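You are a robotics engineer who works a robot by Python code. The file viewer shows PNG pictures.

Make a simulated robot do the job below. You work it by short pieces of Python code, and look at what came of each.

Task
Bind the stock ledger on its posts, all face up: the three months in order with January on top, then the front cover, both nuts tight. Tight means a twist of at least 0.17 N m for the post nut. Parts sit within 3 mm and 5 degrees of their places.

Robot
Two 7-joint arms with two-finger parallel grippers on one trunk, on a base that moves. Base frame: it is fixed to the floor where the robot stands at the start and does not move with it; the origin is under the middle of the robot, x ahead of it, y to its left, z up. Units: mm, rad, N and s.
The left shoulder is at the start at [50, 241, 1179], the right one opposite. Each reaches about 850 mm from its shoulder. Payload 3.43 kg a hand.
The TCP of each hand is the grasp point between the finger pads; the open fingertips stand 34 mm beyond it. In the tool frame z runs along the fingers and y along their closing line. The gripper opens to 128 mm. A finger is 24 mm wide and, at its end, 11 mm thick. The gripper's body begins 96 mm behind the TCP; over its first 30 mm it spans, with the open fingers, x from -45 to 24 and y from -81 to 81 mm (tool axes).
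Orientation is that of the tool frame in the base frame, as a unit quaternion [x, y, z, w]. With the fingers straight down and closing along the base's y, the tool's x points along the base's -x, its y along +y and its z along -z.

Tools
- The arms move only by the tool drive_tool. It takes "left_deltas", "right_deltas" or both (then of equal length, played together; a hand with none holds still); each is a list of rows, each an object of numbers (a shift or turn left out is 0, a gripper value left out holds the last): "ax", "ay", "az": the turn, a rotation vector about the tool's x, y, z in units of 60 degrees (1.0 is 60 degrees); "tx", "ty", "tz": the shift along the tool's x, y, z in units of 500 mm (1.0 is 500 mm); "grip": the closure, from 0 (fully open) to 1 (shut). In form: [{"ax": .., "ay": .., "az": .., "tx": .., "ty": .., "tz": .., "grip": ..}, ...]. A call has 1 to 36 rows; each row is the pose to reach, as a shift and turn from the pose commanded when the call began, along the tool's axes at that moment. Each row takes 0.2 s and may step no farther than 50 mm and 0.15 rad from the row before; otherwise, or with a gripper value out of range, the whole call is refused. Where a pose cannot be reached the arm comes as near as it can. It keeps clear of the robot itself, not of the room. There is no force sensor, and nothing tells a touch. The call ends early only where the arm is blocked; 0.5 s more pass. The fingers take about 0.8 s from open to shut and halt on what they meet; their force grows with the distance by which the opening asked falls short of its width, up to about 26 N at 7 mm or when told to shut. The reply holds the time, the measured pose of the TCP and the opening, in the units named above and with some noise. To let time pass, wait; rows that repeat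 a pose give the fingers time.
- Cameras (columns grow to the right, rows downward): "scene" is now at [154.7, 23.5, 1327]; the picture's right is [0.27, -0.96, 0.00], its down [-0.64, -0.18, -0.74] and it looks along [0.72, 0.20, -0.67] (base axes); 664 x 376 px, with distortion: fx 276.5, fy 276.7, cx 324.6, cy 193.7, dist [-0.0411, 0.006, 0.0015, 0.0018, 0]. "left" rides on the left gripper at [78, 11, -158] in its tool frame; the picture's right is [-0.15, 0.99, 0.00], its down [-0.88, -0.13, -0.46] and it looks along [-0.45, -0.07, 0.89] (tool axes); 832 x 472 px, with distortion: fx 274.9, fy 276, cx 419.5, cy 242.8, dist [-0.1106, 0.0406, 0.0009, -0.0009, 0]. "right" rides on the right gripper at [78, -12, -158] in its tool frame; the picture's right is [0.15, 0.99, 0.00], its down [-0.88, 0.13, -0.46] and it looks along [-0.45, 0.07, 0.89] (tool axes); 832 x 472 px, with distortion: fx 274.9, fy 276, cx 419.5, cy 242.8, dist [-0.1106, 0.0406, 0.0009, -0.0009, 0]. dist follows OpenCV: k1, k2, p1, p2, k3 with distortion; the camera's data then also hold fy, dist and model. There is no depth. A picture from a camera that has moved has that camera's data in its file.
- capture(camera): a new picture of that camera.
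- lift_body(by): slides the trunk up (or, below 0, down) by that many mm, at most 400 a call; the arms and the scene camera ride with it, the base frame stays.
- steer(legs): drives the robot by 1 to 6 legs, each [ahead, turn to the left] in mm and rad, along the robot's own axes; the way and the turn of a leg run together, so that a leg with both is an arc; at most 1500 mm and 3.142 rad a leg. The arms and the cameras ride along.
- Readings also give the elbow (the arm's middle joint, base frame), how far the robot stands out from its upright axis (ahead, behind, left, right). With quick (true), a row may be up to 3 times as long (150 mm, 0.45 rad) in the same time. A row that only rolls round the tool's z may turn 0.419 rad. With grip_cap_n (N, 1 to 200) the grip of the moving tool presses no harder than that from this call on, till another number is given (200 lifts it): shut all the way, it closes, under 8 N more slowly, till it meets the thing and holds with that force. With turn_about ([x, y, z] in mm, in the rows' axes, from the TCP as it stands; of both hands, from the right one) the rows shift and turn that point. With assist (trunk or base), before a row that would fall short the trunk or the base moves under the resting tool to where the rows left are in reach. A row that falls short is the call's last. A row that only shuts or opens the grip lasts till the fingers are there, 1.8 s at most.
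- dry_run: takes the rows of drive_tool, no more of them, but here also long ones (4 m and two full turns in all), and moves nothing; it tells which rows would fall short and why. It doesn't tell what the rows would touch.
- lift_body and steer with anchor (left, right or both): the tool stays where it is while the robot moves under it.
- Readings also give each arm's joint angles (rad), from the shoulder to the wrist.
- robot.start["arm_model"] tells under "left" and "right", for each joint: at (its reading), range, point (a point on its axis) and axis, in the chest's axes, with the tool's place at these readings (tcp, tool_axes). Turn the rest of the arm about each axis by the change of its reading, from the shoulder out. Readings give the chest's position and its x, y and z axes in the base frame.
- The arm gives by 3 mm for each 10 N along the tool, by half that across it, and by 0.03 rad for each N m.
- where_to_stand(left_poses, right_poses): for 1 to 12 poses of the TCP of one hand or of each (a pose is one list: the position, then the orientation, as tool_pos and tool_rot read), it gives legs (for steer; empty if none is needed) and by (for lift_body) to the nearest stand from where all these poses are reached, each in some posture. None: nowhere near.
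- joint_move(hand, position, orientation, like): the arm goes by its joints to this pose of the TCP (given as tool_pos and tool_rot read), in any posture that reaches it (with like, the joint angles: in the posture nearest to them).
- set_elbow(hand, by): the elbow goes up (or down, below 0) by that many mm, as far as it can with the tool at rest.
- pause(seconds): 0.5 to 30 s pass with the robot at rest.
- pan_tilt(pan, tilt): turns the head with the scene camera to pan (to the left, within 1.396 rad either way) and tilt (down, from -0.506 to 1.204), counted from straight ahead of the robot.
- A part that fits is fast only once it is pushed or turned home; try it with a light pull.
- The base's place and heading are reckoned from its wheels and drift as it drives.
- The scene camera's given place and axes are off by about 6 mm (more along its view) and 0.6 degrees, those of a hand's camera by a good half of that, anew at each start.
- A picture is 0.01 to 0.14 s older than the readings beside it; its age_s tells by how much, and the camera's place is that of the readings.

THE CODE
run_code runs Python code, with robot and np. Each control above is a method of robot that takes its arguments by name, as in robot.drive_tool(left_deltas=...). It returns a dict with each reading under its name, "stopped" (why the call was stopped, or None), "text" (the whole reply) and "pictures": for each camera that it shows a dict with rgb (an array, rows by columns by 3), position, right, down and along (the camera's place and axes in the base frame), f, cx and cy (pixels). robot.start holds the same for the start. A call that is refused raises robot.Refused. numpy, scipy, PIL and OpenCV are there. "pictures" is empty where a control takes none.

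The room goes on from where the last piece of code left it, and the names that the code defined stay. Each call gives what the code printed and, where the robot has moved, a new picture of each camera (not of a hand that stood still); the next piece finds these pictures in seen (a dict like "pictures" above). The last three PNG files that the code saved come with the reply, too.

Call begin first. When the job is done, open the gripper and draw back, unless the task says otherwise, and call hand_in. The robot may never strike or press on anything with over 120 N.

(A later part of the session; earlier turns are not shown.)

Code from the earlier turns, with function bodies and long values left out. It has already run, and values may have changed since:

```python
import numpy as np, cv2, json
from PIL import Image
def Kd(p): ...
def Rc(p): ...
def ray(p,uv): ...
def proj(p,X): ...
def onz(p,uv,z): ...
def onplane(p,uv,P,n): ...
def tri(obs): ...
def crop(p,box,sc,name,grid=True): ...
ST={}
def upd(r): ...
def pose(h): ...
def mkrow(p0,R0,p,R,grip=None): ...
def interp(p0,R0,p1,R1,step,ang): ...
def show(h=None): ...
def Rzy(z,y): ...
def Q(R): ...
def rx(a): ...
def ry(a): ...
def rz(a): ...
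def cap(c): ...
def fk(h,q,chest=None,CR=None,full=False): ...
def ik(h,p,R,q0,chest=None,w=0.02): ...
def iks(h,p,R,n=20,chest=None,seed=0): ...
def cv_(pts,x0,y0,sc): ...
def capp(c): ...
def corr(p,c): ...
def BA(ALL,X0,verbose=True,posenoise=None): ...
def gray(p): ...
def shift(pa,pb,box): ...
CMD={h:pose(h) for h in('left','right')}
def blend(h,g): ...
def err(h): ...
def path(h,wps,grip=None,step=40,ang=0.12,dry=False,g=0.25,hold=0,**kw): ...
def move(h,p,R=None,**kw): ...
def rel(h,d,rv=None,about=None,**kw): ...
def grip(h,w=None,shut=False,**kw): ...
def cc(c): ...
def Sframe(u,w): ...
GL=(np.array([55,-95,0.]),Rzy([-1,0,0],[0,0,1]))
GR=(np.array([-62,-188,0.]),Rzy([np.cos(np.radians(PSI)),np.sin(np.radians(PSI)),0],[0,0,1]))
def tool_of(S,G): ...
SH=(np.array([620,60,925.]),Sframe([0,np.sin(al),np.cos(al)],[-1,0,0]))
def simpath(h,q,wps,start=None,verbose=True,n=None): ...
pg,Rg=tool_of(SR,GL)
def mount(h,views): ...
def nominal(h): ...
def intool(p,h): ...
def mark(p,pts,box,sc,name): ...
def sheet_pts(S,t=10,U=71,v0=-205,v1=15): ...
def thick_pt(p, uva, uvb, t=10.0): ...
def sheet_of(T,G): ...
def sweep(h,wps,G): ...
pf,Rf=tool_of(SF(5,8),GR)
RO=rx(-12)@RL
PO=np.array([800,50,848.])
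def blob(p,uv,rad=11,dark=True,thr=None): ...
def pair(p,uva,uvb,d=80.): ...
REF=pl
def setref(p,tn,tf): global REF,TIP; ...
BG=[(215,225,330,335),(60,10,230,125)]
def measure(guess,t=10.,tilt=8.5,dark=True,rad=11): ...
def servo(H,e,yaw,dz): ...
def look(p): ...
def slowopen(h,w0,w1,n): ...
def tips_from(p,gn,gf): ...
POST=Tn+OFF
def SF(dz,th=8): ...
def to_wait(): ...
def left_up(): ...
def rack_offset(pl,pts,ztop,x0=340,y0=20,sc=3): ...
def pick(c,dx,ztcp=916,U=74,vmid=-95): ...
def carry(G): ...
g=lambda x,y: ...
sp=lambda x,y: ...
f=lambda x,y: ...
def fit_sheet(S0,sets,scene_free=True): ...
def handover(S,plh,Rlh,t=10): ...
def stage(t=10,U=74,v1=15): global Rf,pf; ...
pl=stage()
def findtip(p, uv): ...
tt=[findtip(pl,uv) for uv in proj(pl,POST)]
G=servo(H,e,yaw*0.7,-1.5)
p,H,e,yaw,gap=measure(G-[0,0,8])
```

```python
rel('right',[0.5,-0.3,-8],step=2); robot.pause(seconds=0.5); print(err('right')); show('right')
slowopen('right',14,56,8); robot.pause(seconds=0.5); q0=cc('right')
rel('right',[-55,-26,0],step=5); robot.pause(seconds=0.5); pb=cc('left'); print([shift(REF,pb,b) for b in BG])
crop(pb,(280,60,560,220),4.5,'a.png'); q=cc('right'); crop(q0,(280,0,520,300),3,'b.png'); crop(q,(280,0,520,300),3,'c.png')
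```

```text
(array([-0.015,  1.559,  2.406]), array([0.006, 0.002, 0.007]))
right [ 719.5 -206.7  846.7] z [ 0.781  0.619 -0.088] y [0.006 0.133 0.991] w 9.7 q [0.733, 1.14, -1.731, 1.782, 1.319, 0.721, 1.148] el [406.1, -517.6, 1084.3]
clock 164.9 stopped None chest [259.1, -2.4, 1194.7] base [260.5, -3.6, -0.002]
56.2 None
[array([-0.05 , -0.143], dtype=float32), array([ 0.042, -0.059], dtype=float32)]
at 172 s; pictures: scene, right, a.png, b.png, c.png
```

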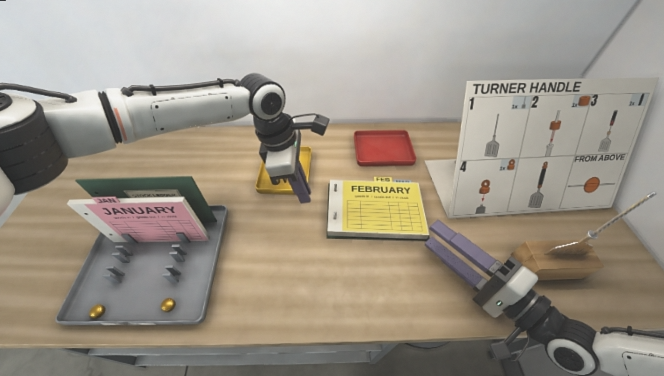

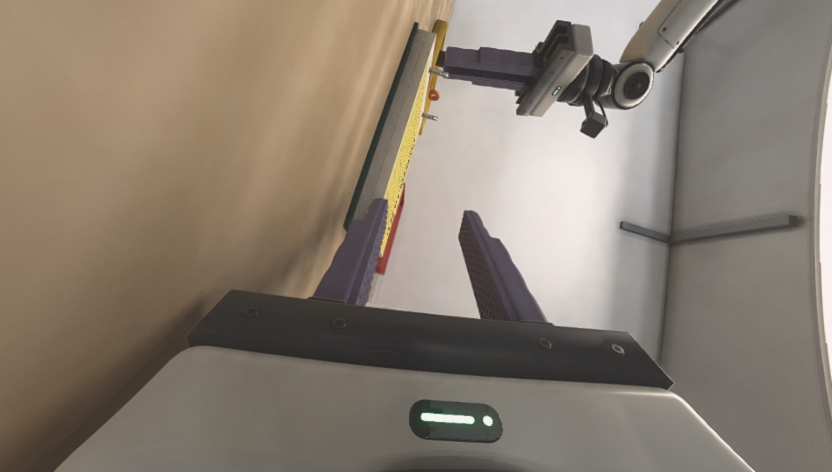

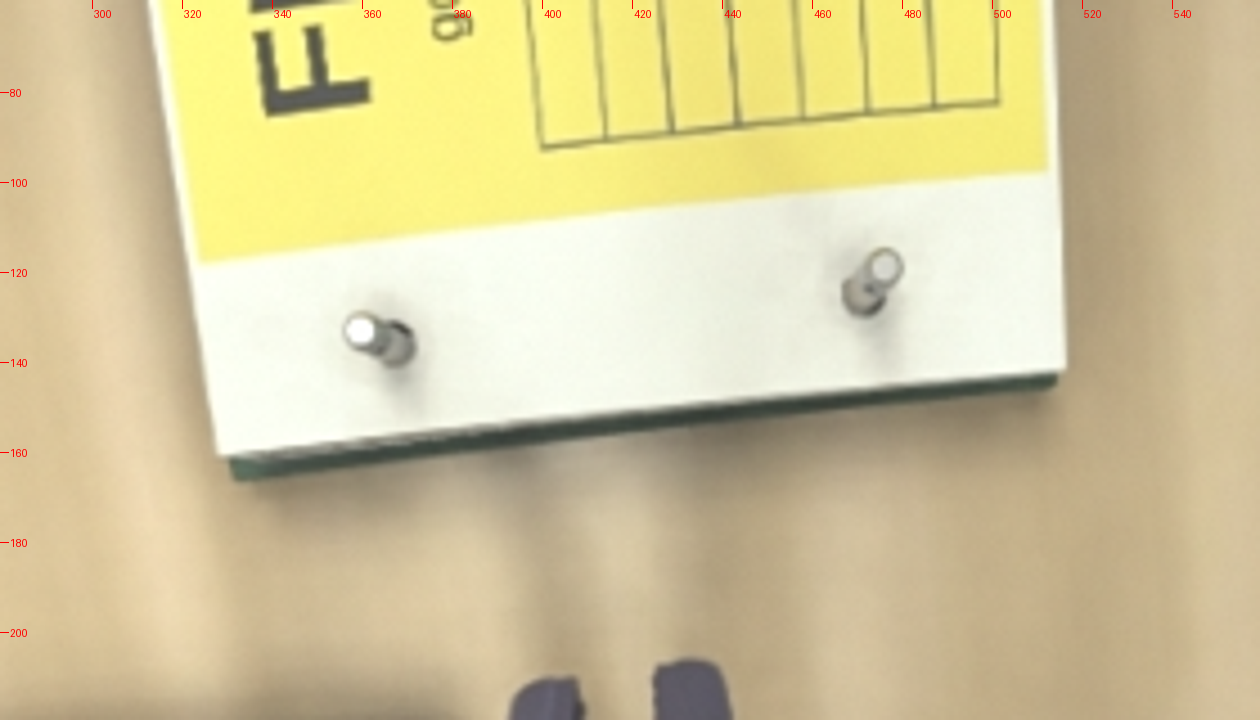

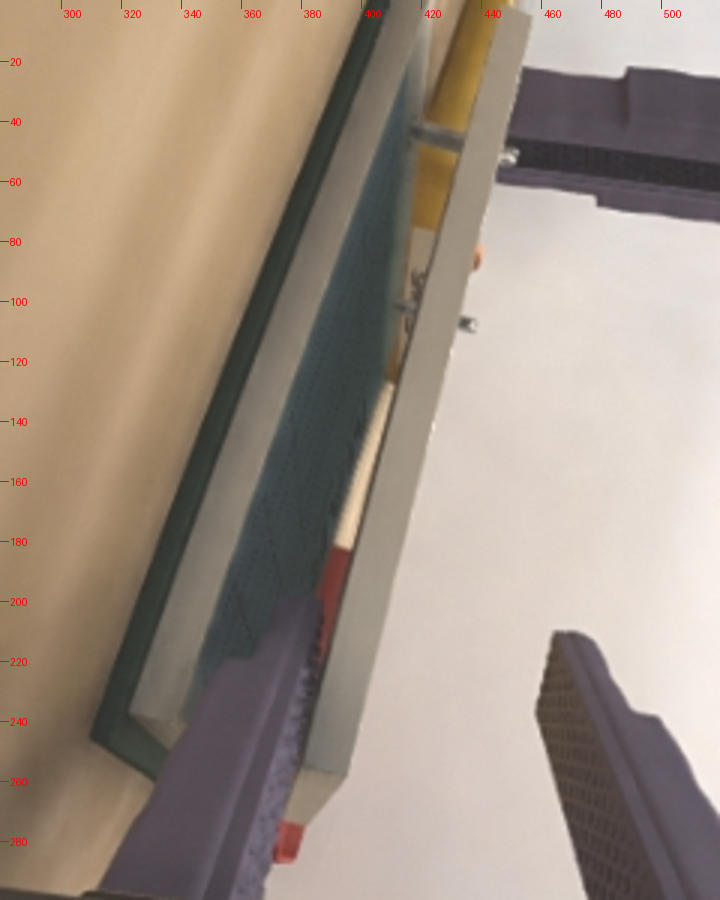

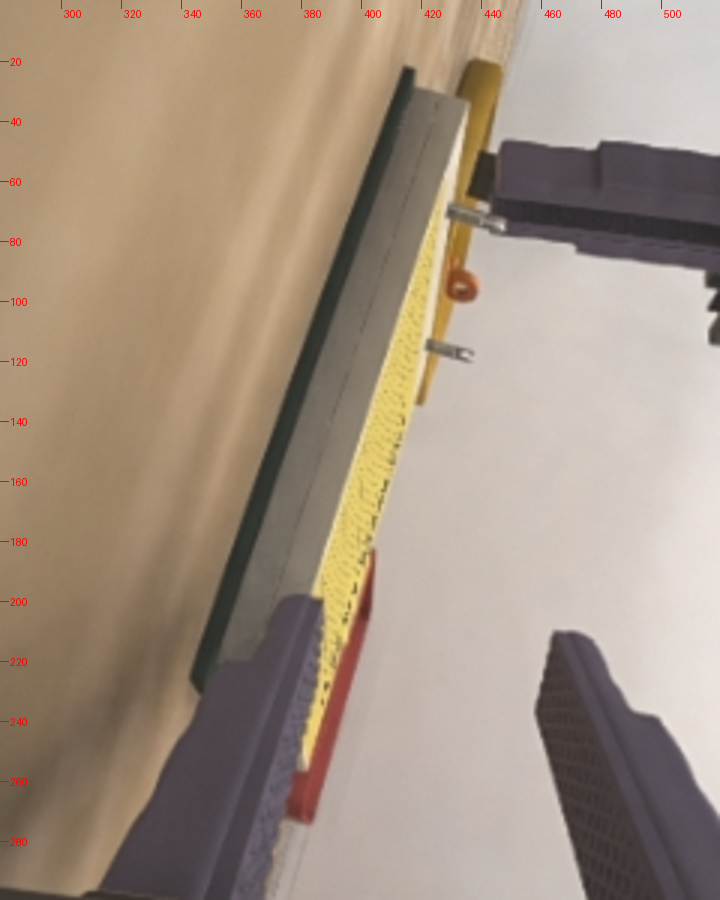

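```python
def upd_post(pb):
    global POST
    tt2=[findtip(pb,t[0]) for t in tt]; print(tt2)
    Tn=np.array([onz(REF,t[0],TIP[0,2]) for t in tt2]); POST=POST+(Tn-TIP); print('moved',Tn-TIP,POST)
upd_post(pb)
left_up()
pgJ=np.array([703.5,369,916.])
move('left',[pgJ[0],pgJ[1]-60,1060],Rg,grip=1-32/128)
move('left',pgJ+[0,0,75],Rg); show('left')
to_wait()
pl=cc('left'); crop(pl,(340,20,500,330),3,'a.png')
```

```text
[(array([475.938, 119.062]), np.float32(48.04555)), (array([360.062, 133.188]), np.float32(83.26072))]
moved [[-0.458 -0.269  0.   ]
 [-0.452 -0.517  0.   ]] [[750.42  -22.663 827.64 ]
 [828.943 -24.905 827.211]]
left [705.3 369.1 992. ] z [ 0.003  0.    -1.   ] y [-1.    -0.028 -0.003] w 31.8 q [1.824, 1.18, -1.77, 1.773, 1.67, -1.585, 2.187] el [444.0, 520.2, 1222.0]
clock 176.8 stopped None chest [258.2, 0.2, 1192.2] base [260.5, -3.6, -0.002]
right [ 623.6 -131.1 1105.8] z [ 0.     0.941 -0.339] y [-1.    -0.    -0.002] w 39.9 q [1.981, 1.349, -2.053, 2.115, -0.328, 0.84, 1.728] el [389.5, -540.1, 1220.9]
clock 182.6 stopped None chest [257.8, 0.7, 1195.4] base [260.5, -3.6, -0.002]
at 183 s; pictures: scene, right, left, a.png
```

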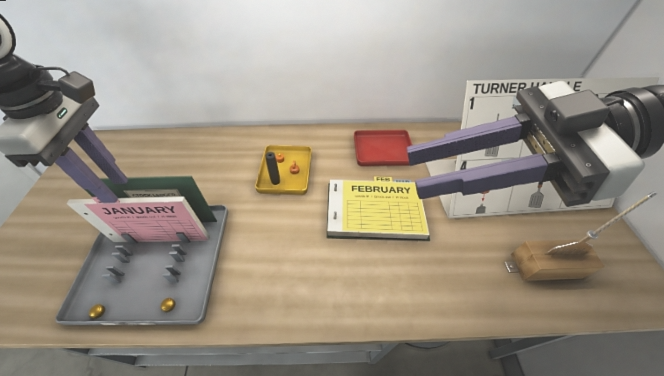

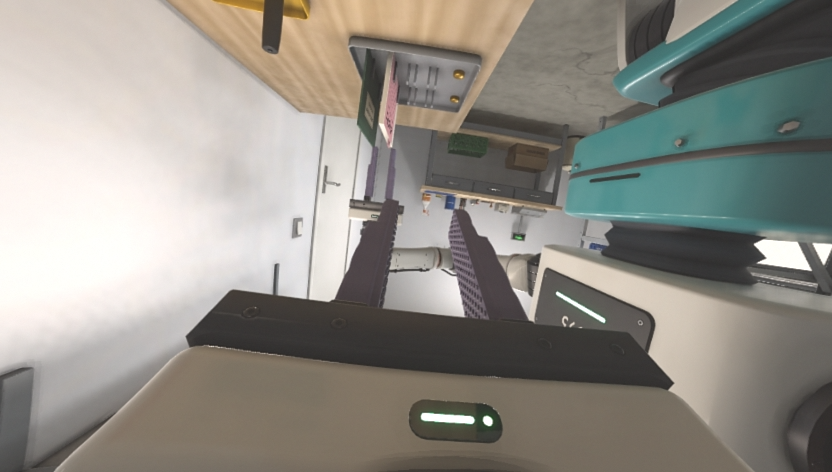

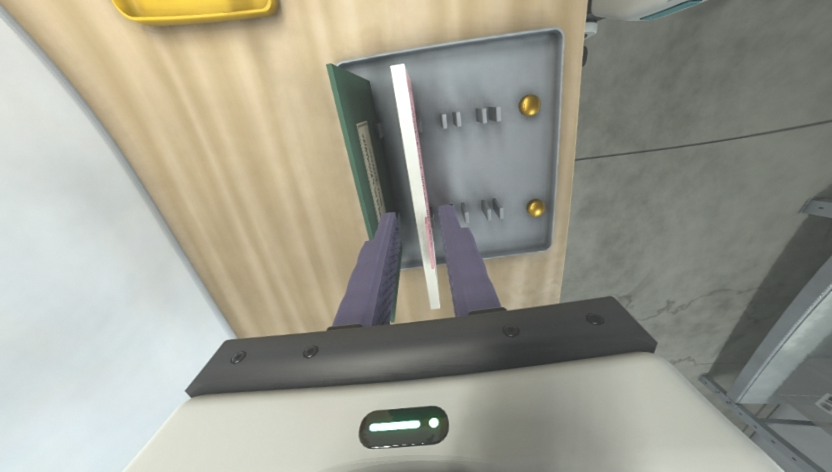

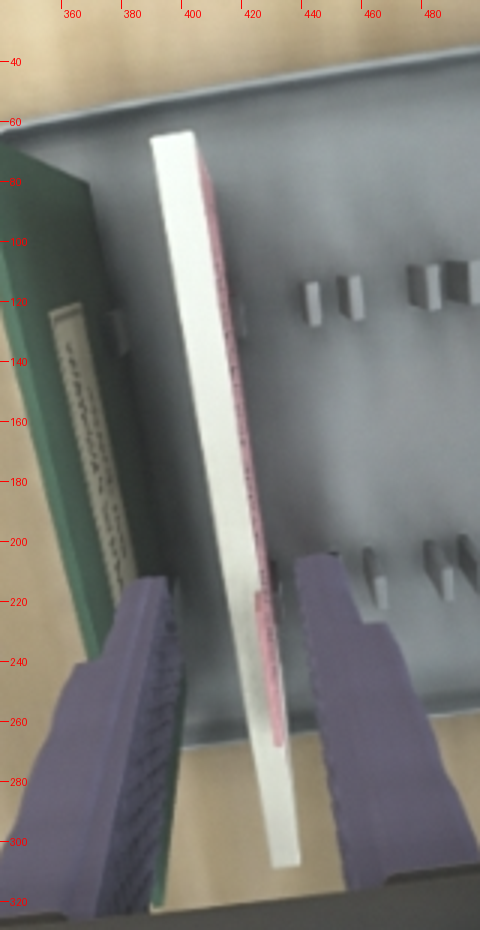

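```python
c,yw=rack_offset(pl,dict(Rb=(150,139),Rf=(193,131),Lb=(273,868),Lf=(301,865),t1=(259,591),t2=(280,746)),930.5)
p,R=CMD['left']; dx=12
tgt=p+R@[dx,c[1],0]; move('left',tgt,R,g=0,step=10)
tgt[2]=914; move('left',tgt,R,g=0,step=20); show('left'); a=cc('left')
grip('left',shut=True); robot.pause(seconds=0.5); b=cc('left')
rel('left',[0,0,15],step=5); d=cc('left')
rel('left',[0,0,30],step=5); e_=cc('left'); show('left')
Image.fromarray(np.hstack([q['rgb'][:330,350:480] for q in(a,b,d,e_)])).resize((1300,825),Image.BICUBIC).save('a.png')
G=(np.array([74+c[2]-(p[2]-914),-95+(c[0]-dx),0.]),GL[1]); print(G[0])
```

```text
{'Rb': array([109.656,  -4.316,  60.75 ]), 'Rf': array([109.768,   5.846,  60.75 ]), 'Lb': array([-107.118,   -3.864,   60.75 ]), 'Lf': array([-107.279,    5.792,   60.75 ]), 't1': array([-1.299,  5.474, 48.75 ]), 't2': array([-50.887,   4.962,  48.75 ])}
centre [ 1.257  0.865 60.75 ] yaw -0.0009178083254829518 len 216.9100772440277
left [705.3 358.  913.2] z [-0.     0.003 -1.   ] y [-1.    -0.025 -0.   ] w 31.8 q [1.649, 1.152, -1.813, 1.785, 1.564, -1.396, 2.232] el [454.8, 513.8, 1201.6]
clock 184.4 stopped None chest [257.7, 0.7, 1195.4] base [260.5, -3.6, -0.002]
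left grip width 9.5 None
left [703.8 358.1 958.9] z [ 0. -0. -1.] y [-1.    -0.025  0.   ] w 9.5 q [1.759, 1.166, -1.799, 1.803, 1.63, -1.501, 2.229] el [450.4, 519.3, 1214.6]
clock 188.2 stopped None chest [258.5, -0.0, 1193.6] base [260.5, -3.6, -0.002]
[  57.5   -105.743    0.   ]
at 188 s; pictures: scene, left, a.png
```

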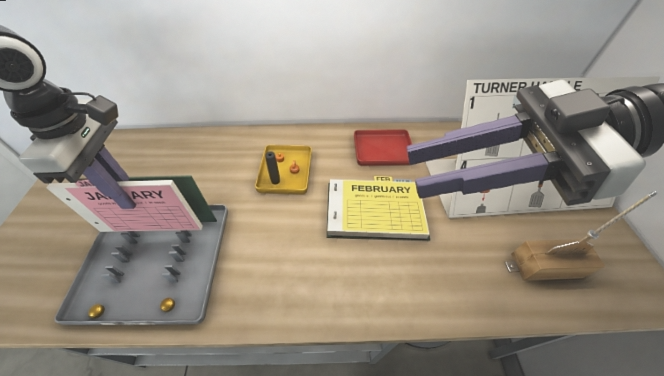

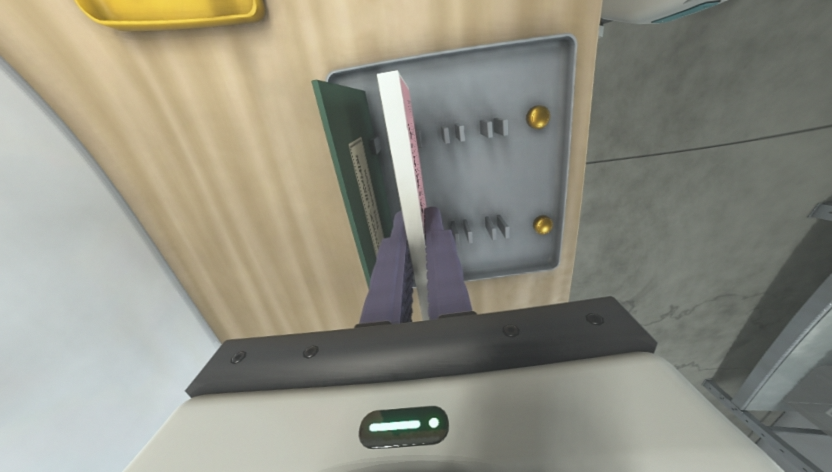

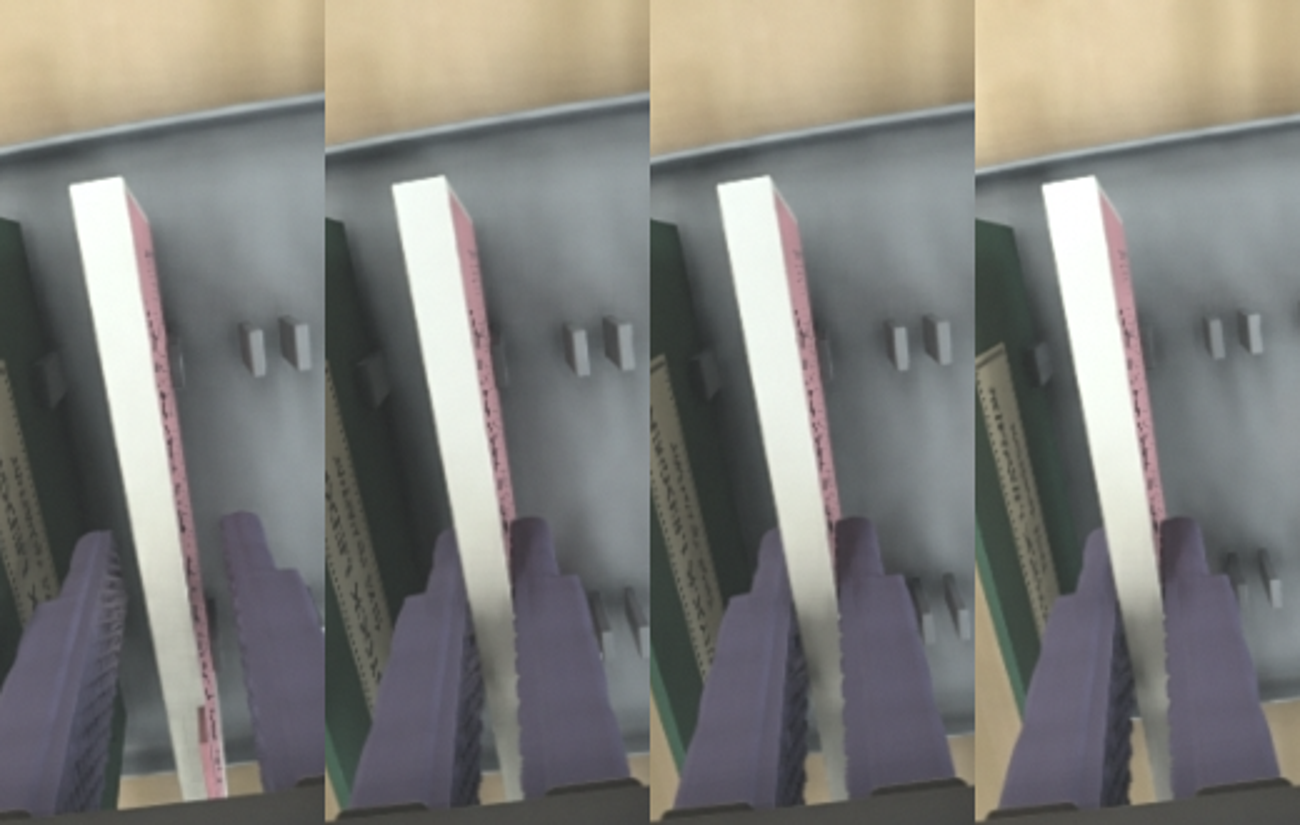

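```python
plh,Rlh=carry(G); pr=cc('right'); ps=cc('scene'); pl=cc('left'); show()
mark(pr,sheet_pts(SH,U=74),(300,0,540,330),3,'a.png'); mark(ps,sheet_pts(SH,U=74),(220,120,480,280),4,'b.png'); mark(pl,sheet_pts(SH,U=74),(340,0,500,330),3,'c.png')
```

```text
every row is in reach
(array([ 0.525, -0.5  ,  0.426]), array([0.005, 0.004, 0.001])) (array([ 2.6  ,  1.753, -0.731]), array([ 0.002, -0.001,  0.004]))
left [ 621.    77.9 1045.1] z [ 0.002 -0.939 -0.344] y [-1.    -0.004  0.006] w 9.5 q [1.34, 1.234, -1.566, 2.152, 2.557, -0.653, 1.82] el [431.4, 530.4, 1166.6]
right [ 620.6 -103.1 1095.5] z [-0.003  0.942 -0.336] y [-1.    -0.003 -0.   ] w 39.9 q [1.93, 1.281, -2.051, 2.15, -0.319, 0.731, 1.705] el [407.7, -534.8, 1225.6]
clock 193.9 stopped None chest [259.8, 0.4, 1196.4] base [260.5, -3.6, -0.002]
at 194 s; pictures: scene, right, left, a.png, b.png, c.png
```

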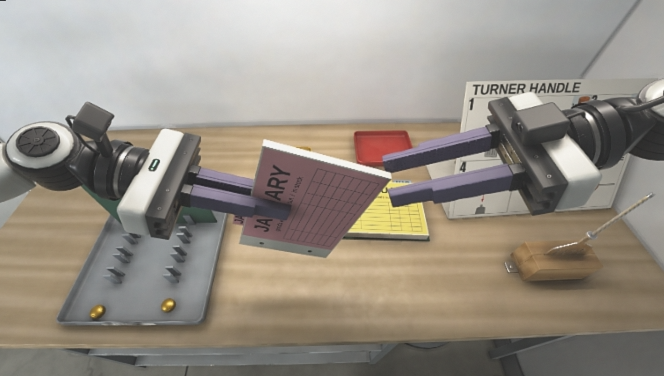

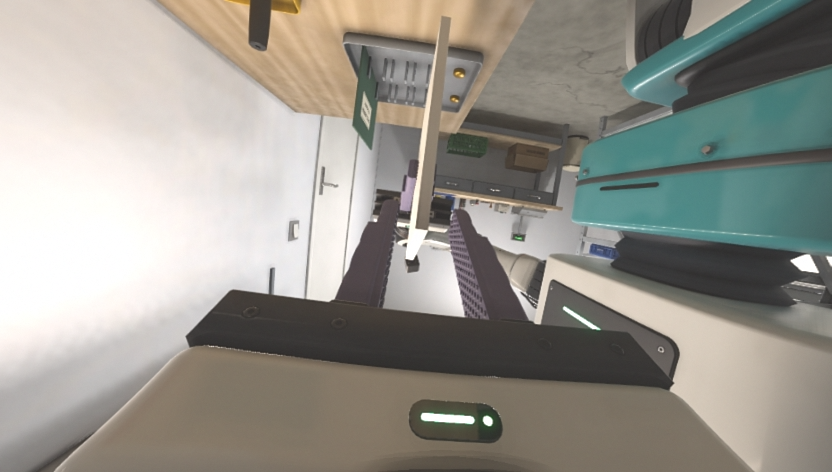

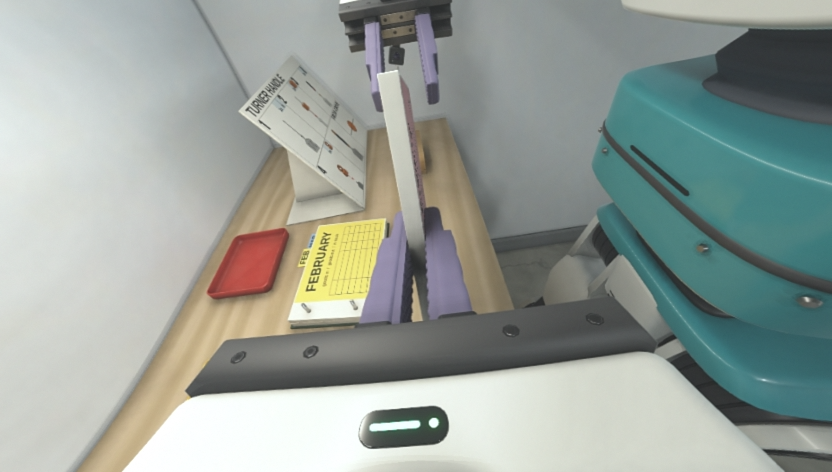

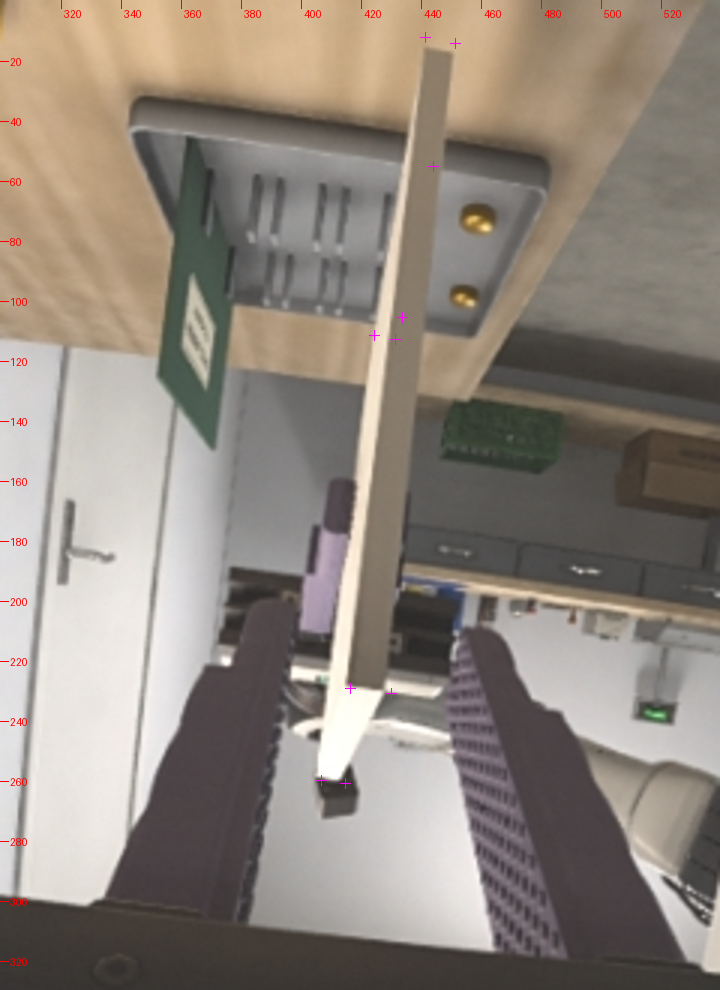

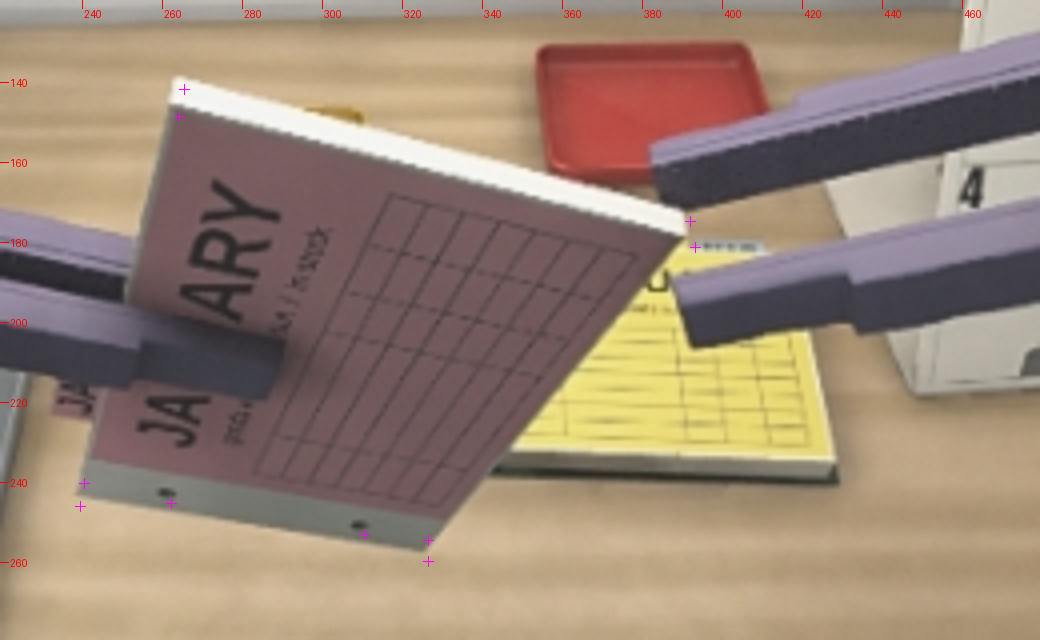

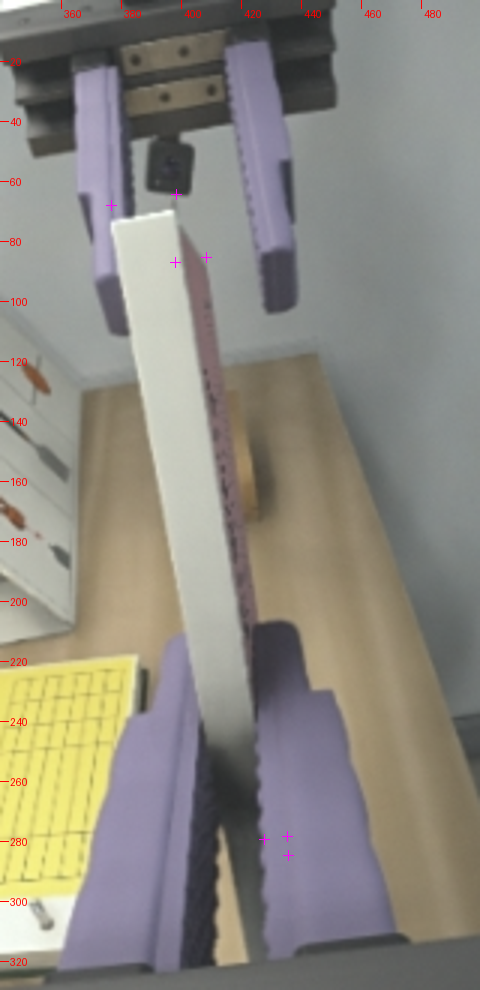

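```python
pc,_=CMD['right']; S=(np.array([pc[0]+0.7,SH[0][1],SH[0][2]]),SH[1])
handover(S,plh,Rlh)
if abs(ST['right_grip_width']-10)<1.5:
    import shutil; shutil.copy('a.png','b.png')
    pl=stage(); tt=[findtip(pl,uv) for uv in proj(pl,POST)]; print(tt)
```

```text
target in right tool [ 0.14  -0.731 44.559]
right grip width 9.9 None
left grip width 44.7 None
left [ 678.4  292.1 1080.2] z [ 0.001 -0.345 -0.939] y [-1.    -0.004  0.001] w 44.7 q [1.681, 1.223, -1.384, 1.824, 1.967, -1.627, 2.244] el [434.6, 525.6, 1217.7]
right [ 619.3  -65.7 1081.6] z [-0.002  0.937 -0.35 ] y [-1.    -0.002 -0.002] w 9.9 q [1.868, 1.164, -2.047, 2.182, -0.321, 0.572, 1.695] el [445.1, -519.7, 1232.9]
clock 200.5 stopped None chest [260.0, 0.0, 1200.8] base [260.5, -3.6, -0.002]
every row is in reach
left [799.8  50.2 845.6] z [-0.002 -0.209 -0.978] y [-1.     0.004  0.001] w 11.7 q [1.323, 0.312, -1.599, 1.183, 1.531, -1.223, 2.426] el [601.4, 318.6, 1135.7]
right [ 721.5 -231.1  884.4] z [ 0.784  0.613 -0.097] y [0.009 0.145 0.989] w 9.9 q [0.857, 1.227, -1.822, 1.836, 1.311, 0.71, 1.201] el [395.3, -527.0, 1126.9]
clock 210.8 stopped None chest [258.8, 1.2, 1209.2] base [260.5, -3.6, -0.002]
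(array([-0.15,  0.15, -1.8 ]), array([-0.001,  0.001, -0.003])) (array([-1.02 , -0.543,  0.933]), array([-0.004,  0.004, -0.001]))
[(array([480.562, 122.562]), np.float32(36.71268)), (array([361.812, 137.438]), np.float32(104.82187))]
at 211 s; pictures: scene, right, left, b.png, a.png
```

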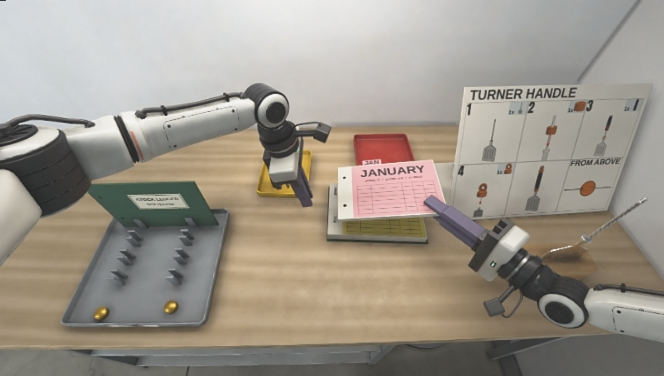

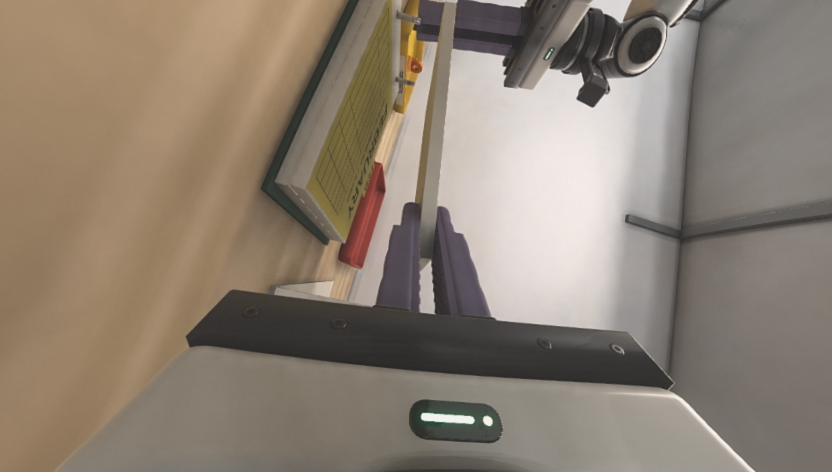

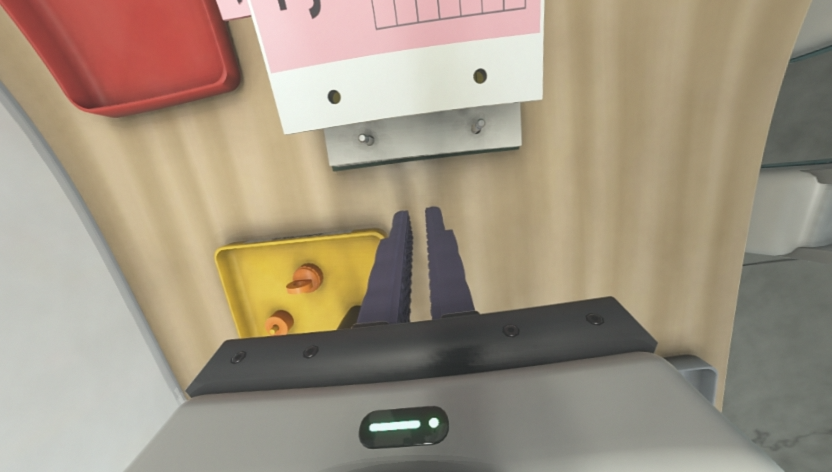

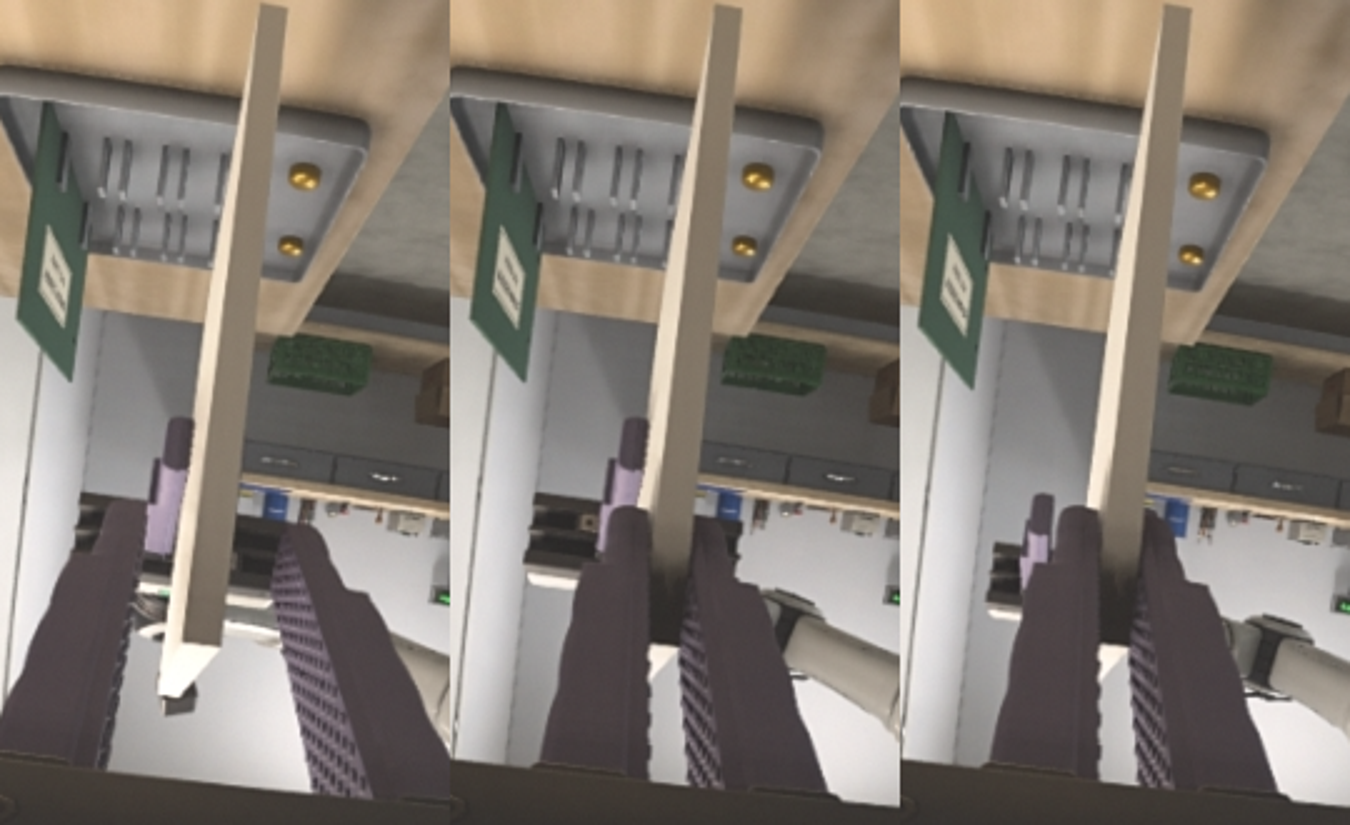

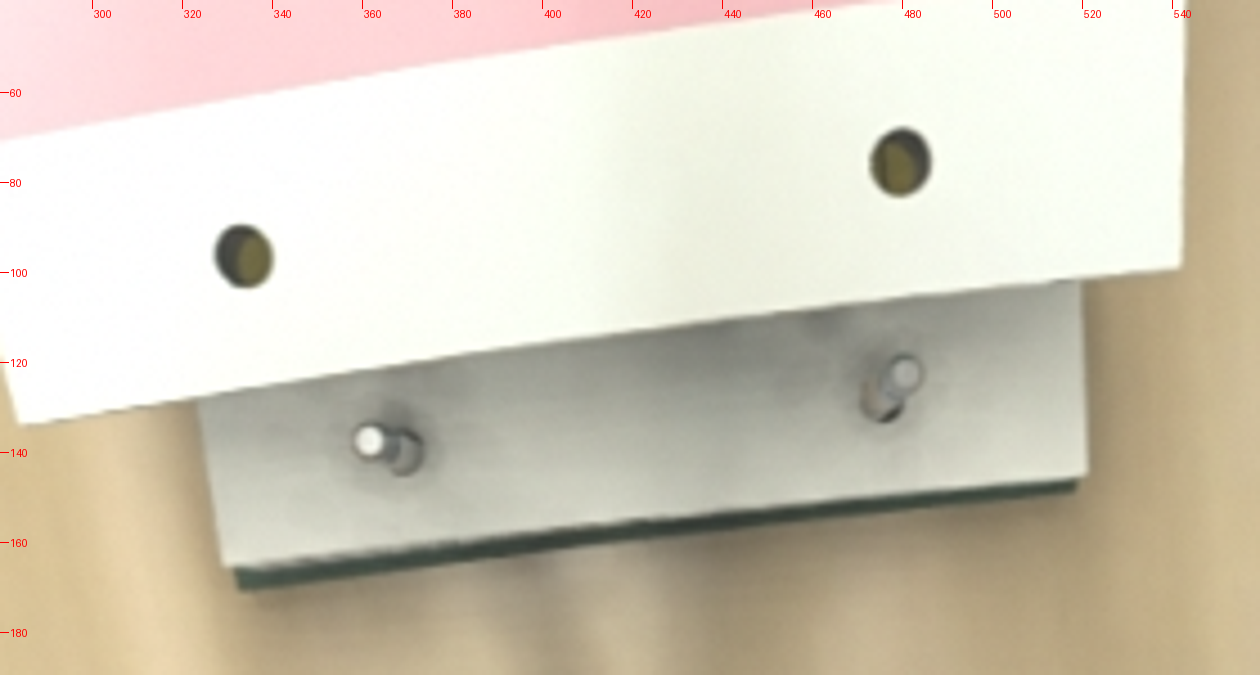

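```python
setref(pl,tt[0][0],tt[1][0])
H=pair(pl,(480,75),(334,96))
p,H,e,yaw,gap=measure(H)
G=servo(H,e,yaw,8-gap)
p,H,e,yaw,gap=measure(G)
G=servo(H,e,yaw,4-gap)
p,H,e,yaw,gap=measure(G)
look(p)
```

```text
tips [[749.304 -22.42  824.463]
 [829.273 -24.673 824.463]]
bg [array([-0.023, -0.023], dtype=float32), array([-0.003, -0.012], dtype=float32)] dia 14.1 13.3 err mid [-4.485 20.343] yaw -0.0055 gap 23.2
bg [array([ 0.103, -0.187], dtype=float32), array([ 1.202, -0.257], dtype=float32)] dia 12.2 11.4 err mid [0.999 0.175] yaw -0.0034 gap 8.0
bg [array([ 0.135, -0.167], dtype=float32), array([ 1.281, -0.145], dtype=float32)] dia 11.7 11.2 err mid [-1.138 -0.039] yaw 0.0028 gap 5.0
at 214 s; pictures: scene, right, a.png, b.png
```

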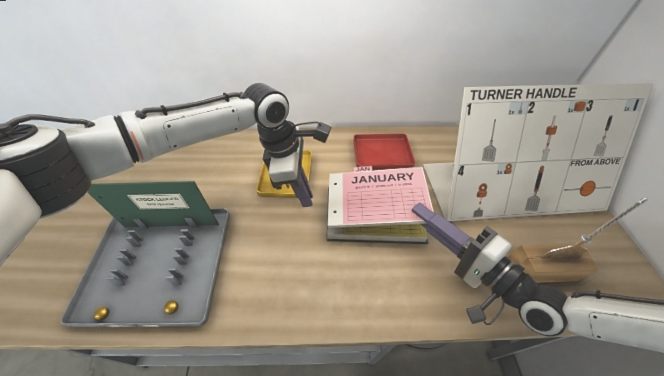

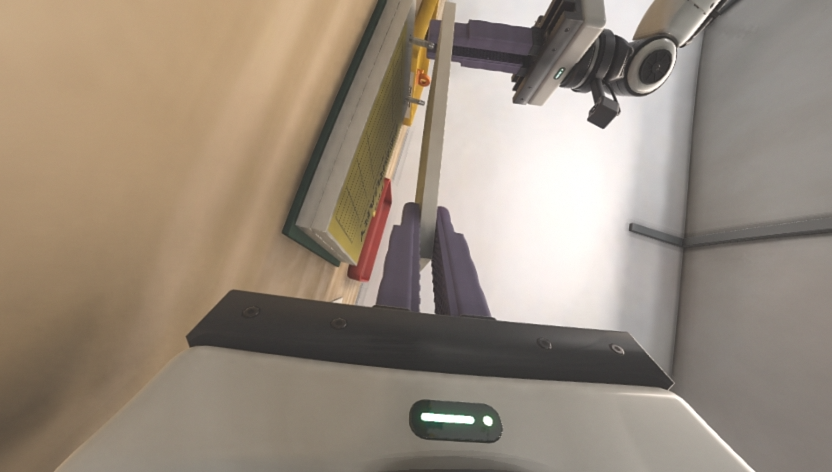

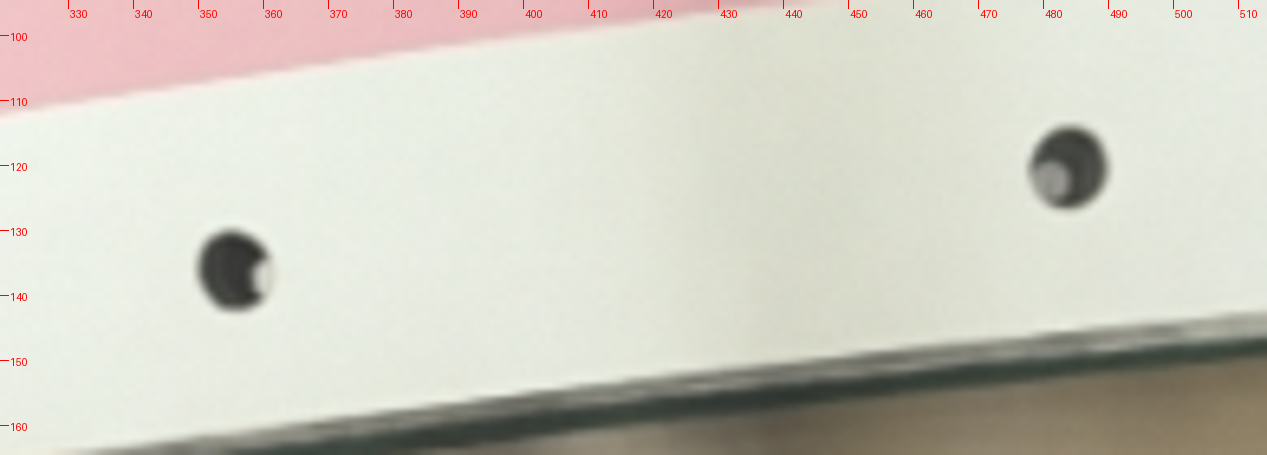

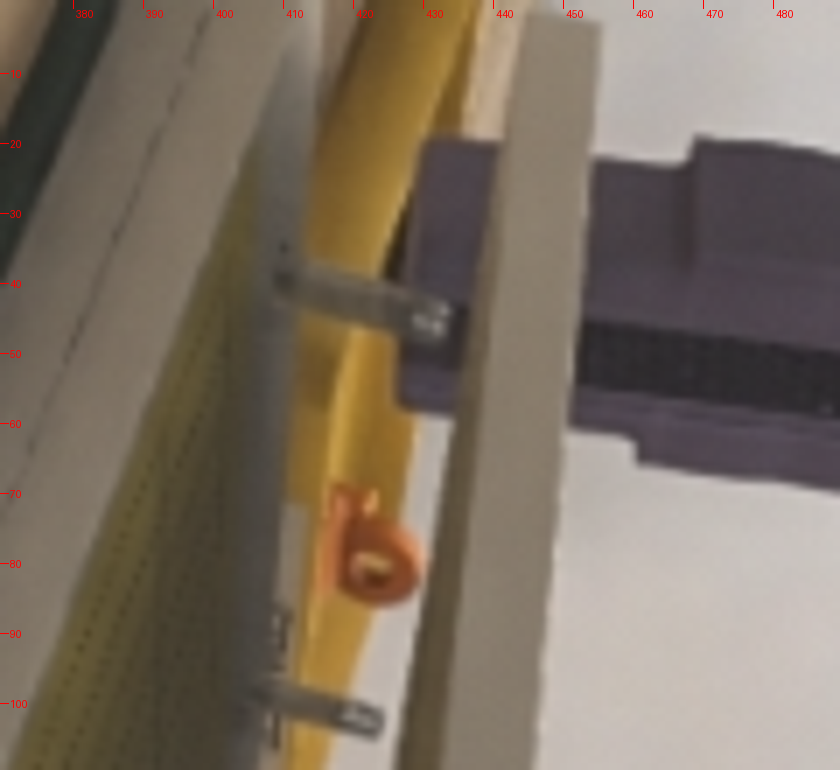

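```python
BG=[(215,225,330,335),(60,40,200,125)]
p,H,e,yaw,gap=measure(H)
G=servo(H,e*[0.7,1,1],yaw*0.6,2.5-gap)
p,H,e,yaw,gap=measure(G)
if np.abs(e[:2]).max()<1.0:
    G=servo(H,e*0.7,0,-1.0)
    rel('right',[0,0,-7.5],step=2); robot.pause(seconds=0.5)
    p,H,e,yaw,gap=measure(G-[0,0,7.5])
look(p); print(err('right')); show('right')
```

```text
bg [array([ 0.139, -0.17 ], dtype=float32), array([ 0.339, -0.145], dtype=float32)] dia 11.7 11.2 err mid [-0.849 -0.082] yaw 0.0027 gap 5.0
bg [array([ 0.097, -0.156], dtype=float32), array([ 0.283, -0.189], dtype=float32)] dia 11.7 11.0 err mid [-0.941 -0.015] yaw 0.0034 gap 3.0
bg [array([ 0.118, -0.163], dtype=float32), array([ 0.244, -0.186], dtype=float32)] dia 11.2 10.9 err mid [-0.056 -0.112] yaw 0.0037 gap -6.9
(array([ 0.373, -1.387,  0.152]), array([-0.004, -0.006,  0.001]))
right [ 716.8 -211.   853.4] z [ 0.788  0.609 -0.089] y [-0.     0.144  0.99 ] w 9.9 q [0.777, 1.129, -1.812, 1.773, 1.36, 0.766, 1.114] el [411.1, -513.9, 1099.4]
clock 217.1 stopped None chest [258.8, 1.2, 1209.1] base [260.5, -3.6, -0.002]
at 218 s; pictures: scene, right, a.png, b.png
```

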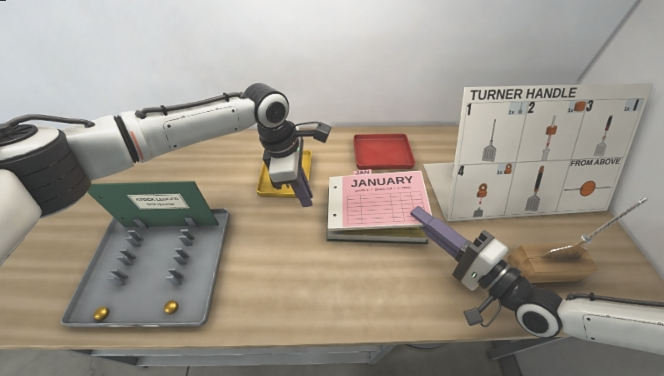

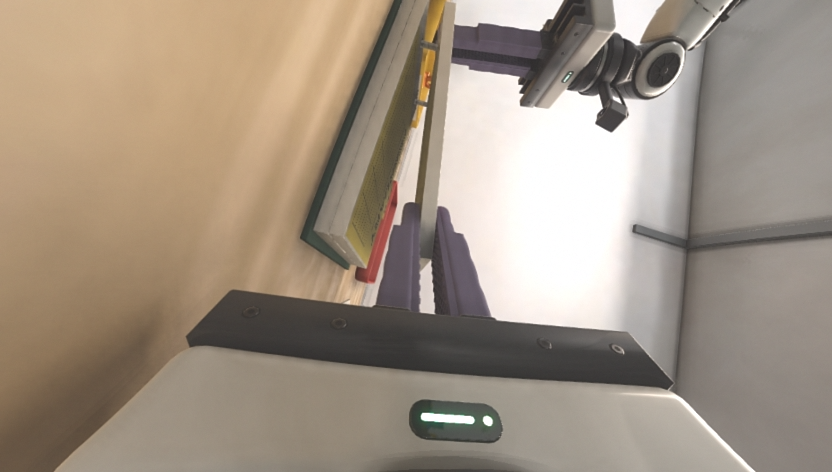

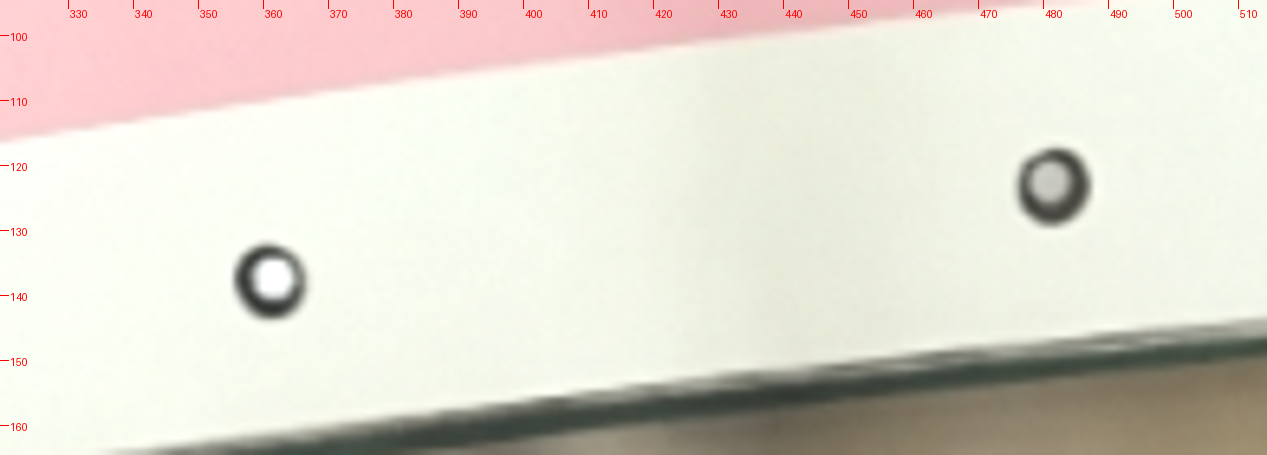

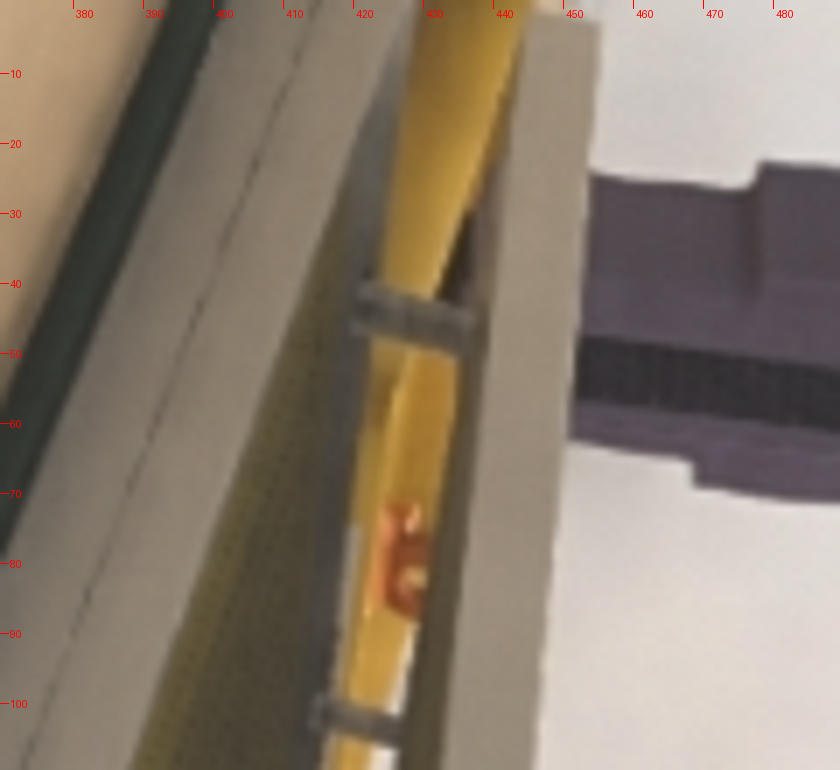

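```python
rel('right',[0.2,-0.3,-8],step=2); robot.pause(seconds=0.5); print(err('right')); show('right')
slowopen('right',14,38,5); robot.pause(seconds=0.5); q0=cc('right')
rel('right',[-53,-30,0],step=5); robot.pause(seconds=0.5); pb=cc('left'); print([shift(REF,pb,b) for b in BG])
crop(pb,(280,60,560,220),4.5,'a.png'); q=cc('right'); crop(q0,(280,0,520,300),3,'b.png'); crop(q,(280,0,520,300),3,'c.png')
```

```text
(array([ 0.173, -0.787,  0.852]), array([ 0.012, -0.005, -0.002]))
right [ 716.8 -210.7  846.1] z [ 0.79   0.608 -0.08 ] y [0.001 0.128 0.992] w 9.9 q [0.764, 1.108, -1.815, 1.74, 1.34, 0.794, 1.143] el [411.5, -510.6, 1092.6]
clock 219.0 stopped None chest [258.8, 1.1, 1209.2] base [260.5, -3.6, -0.002]
38.6 None
[array([ 0.1  , -0.217], dtype=float32), array([ 0.376, -0.144], dtype=float32)]
at 226 s; pictures: scene, right, a.png, b.png, c.png
```

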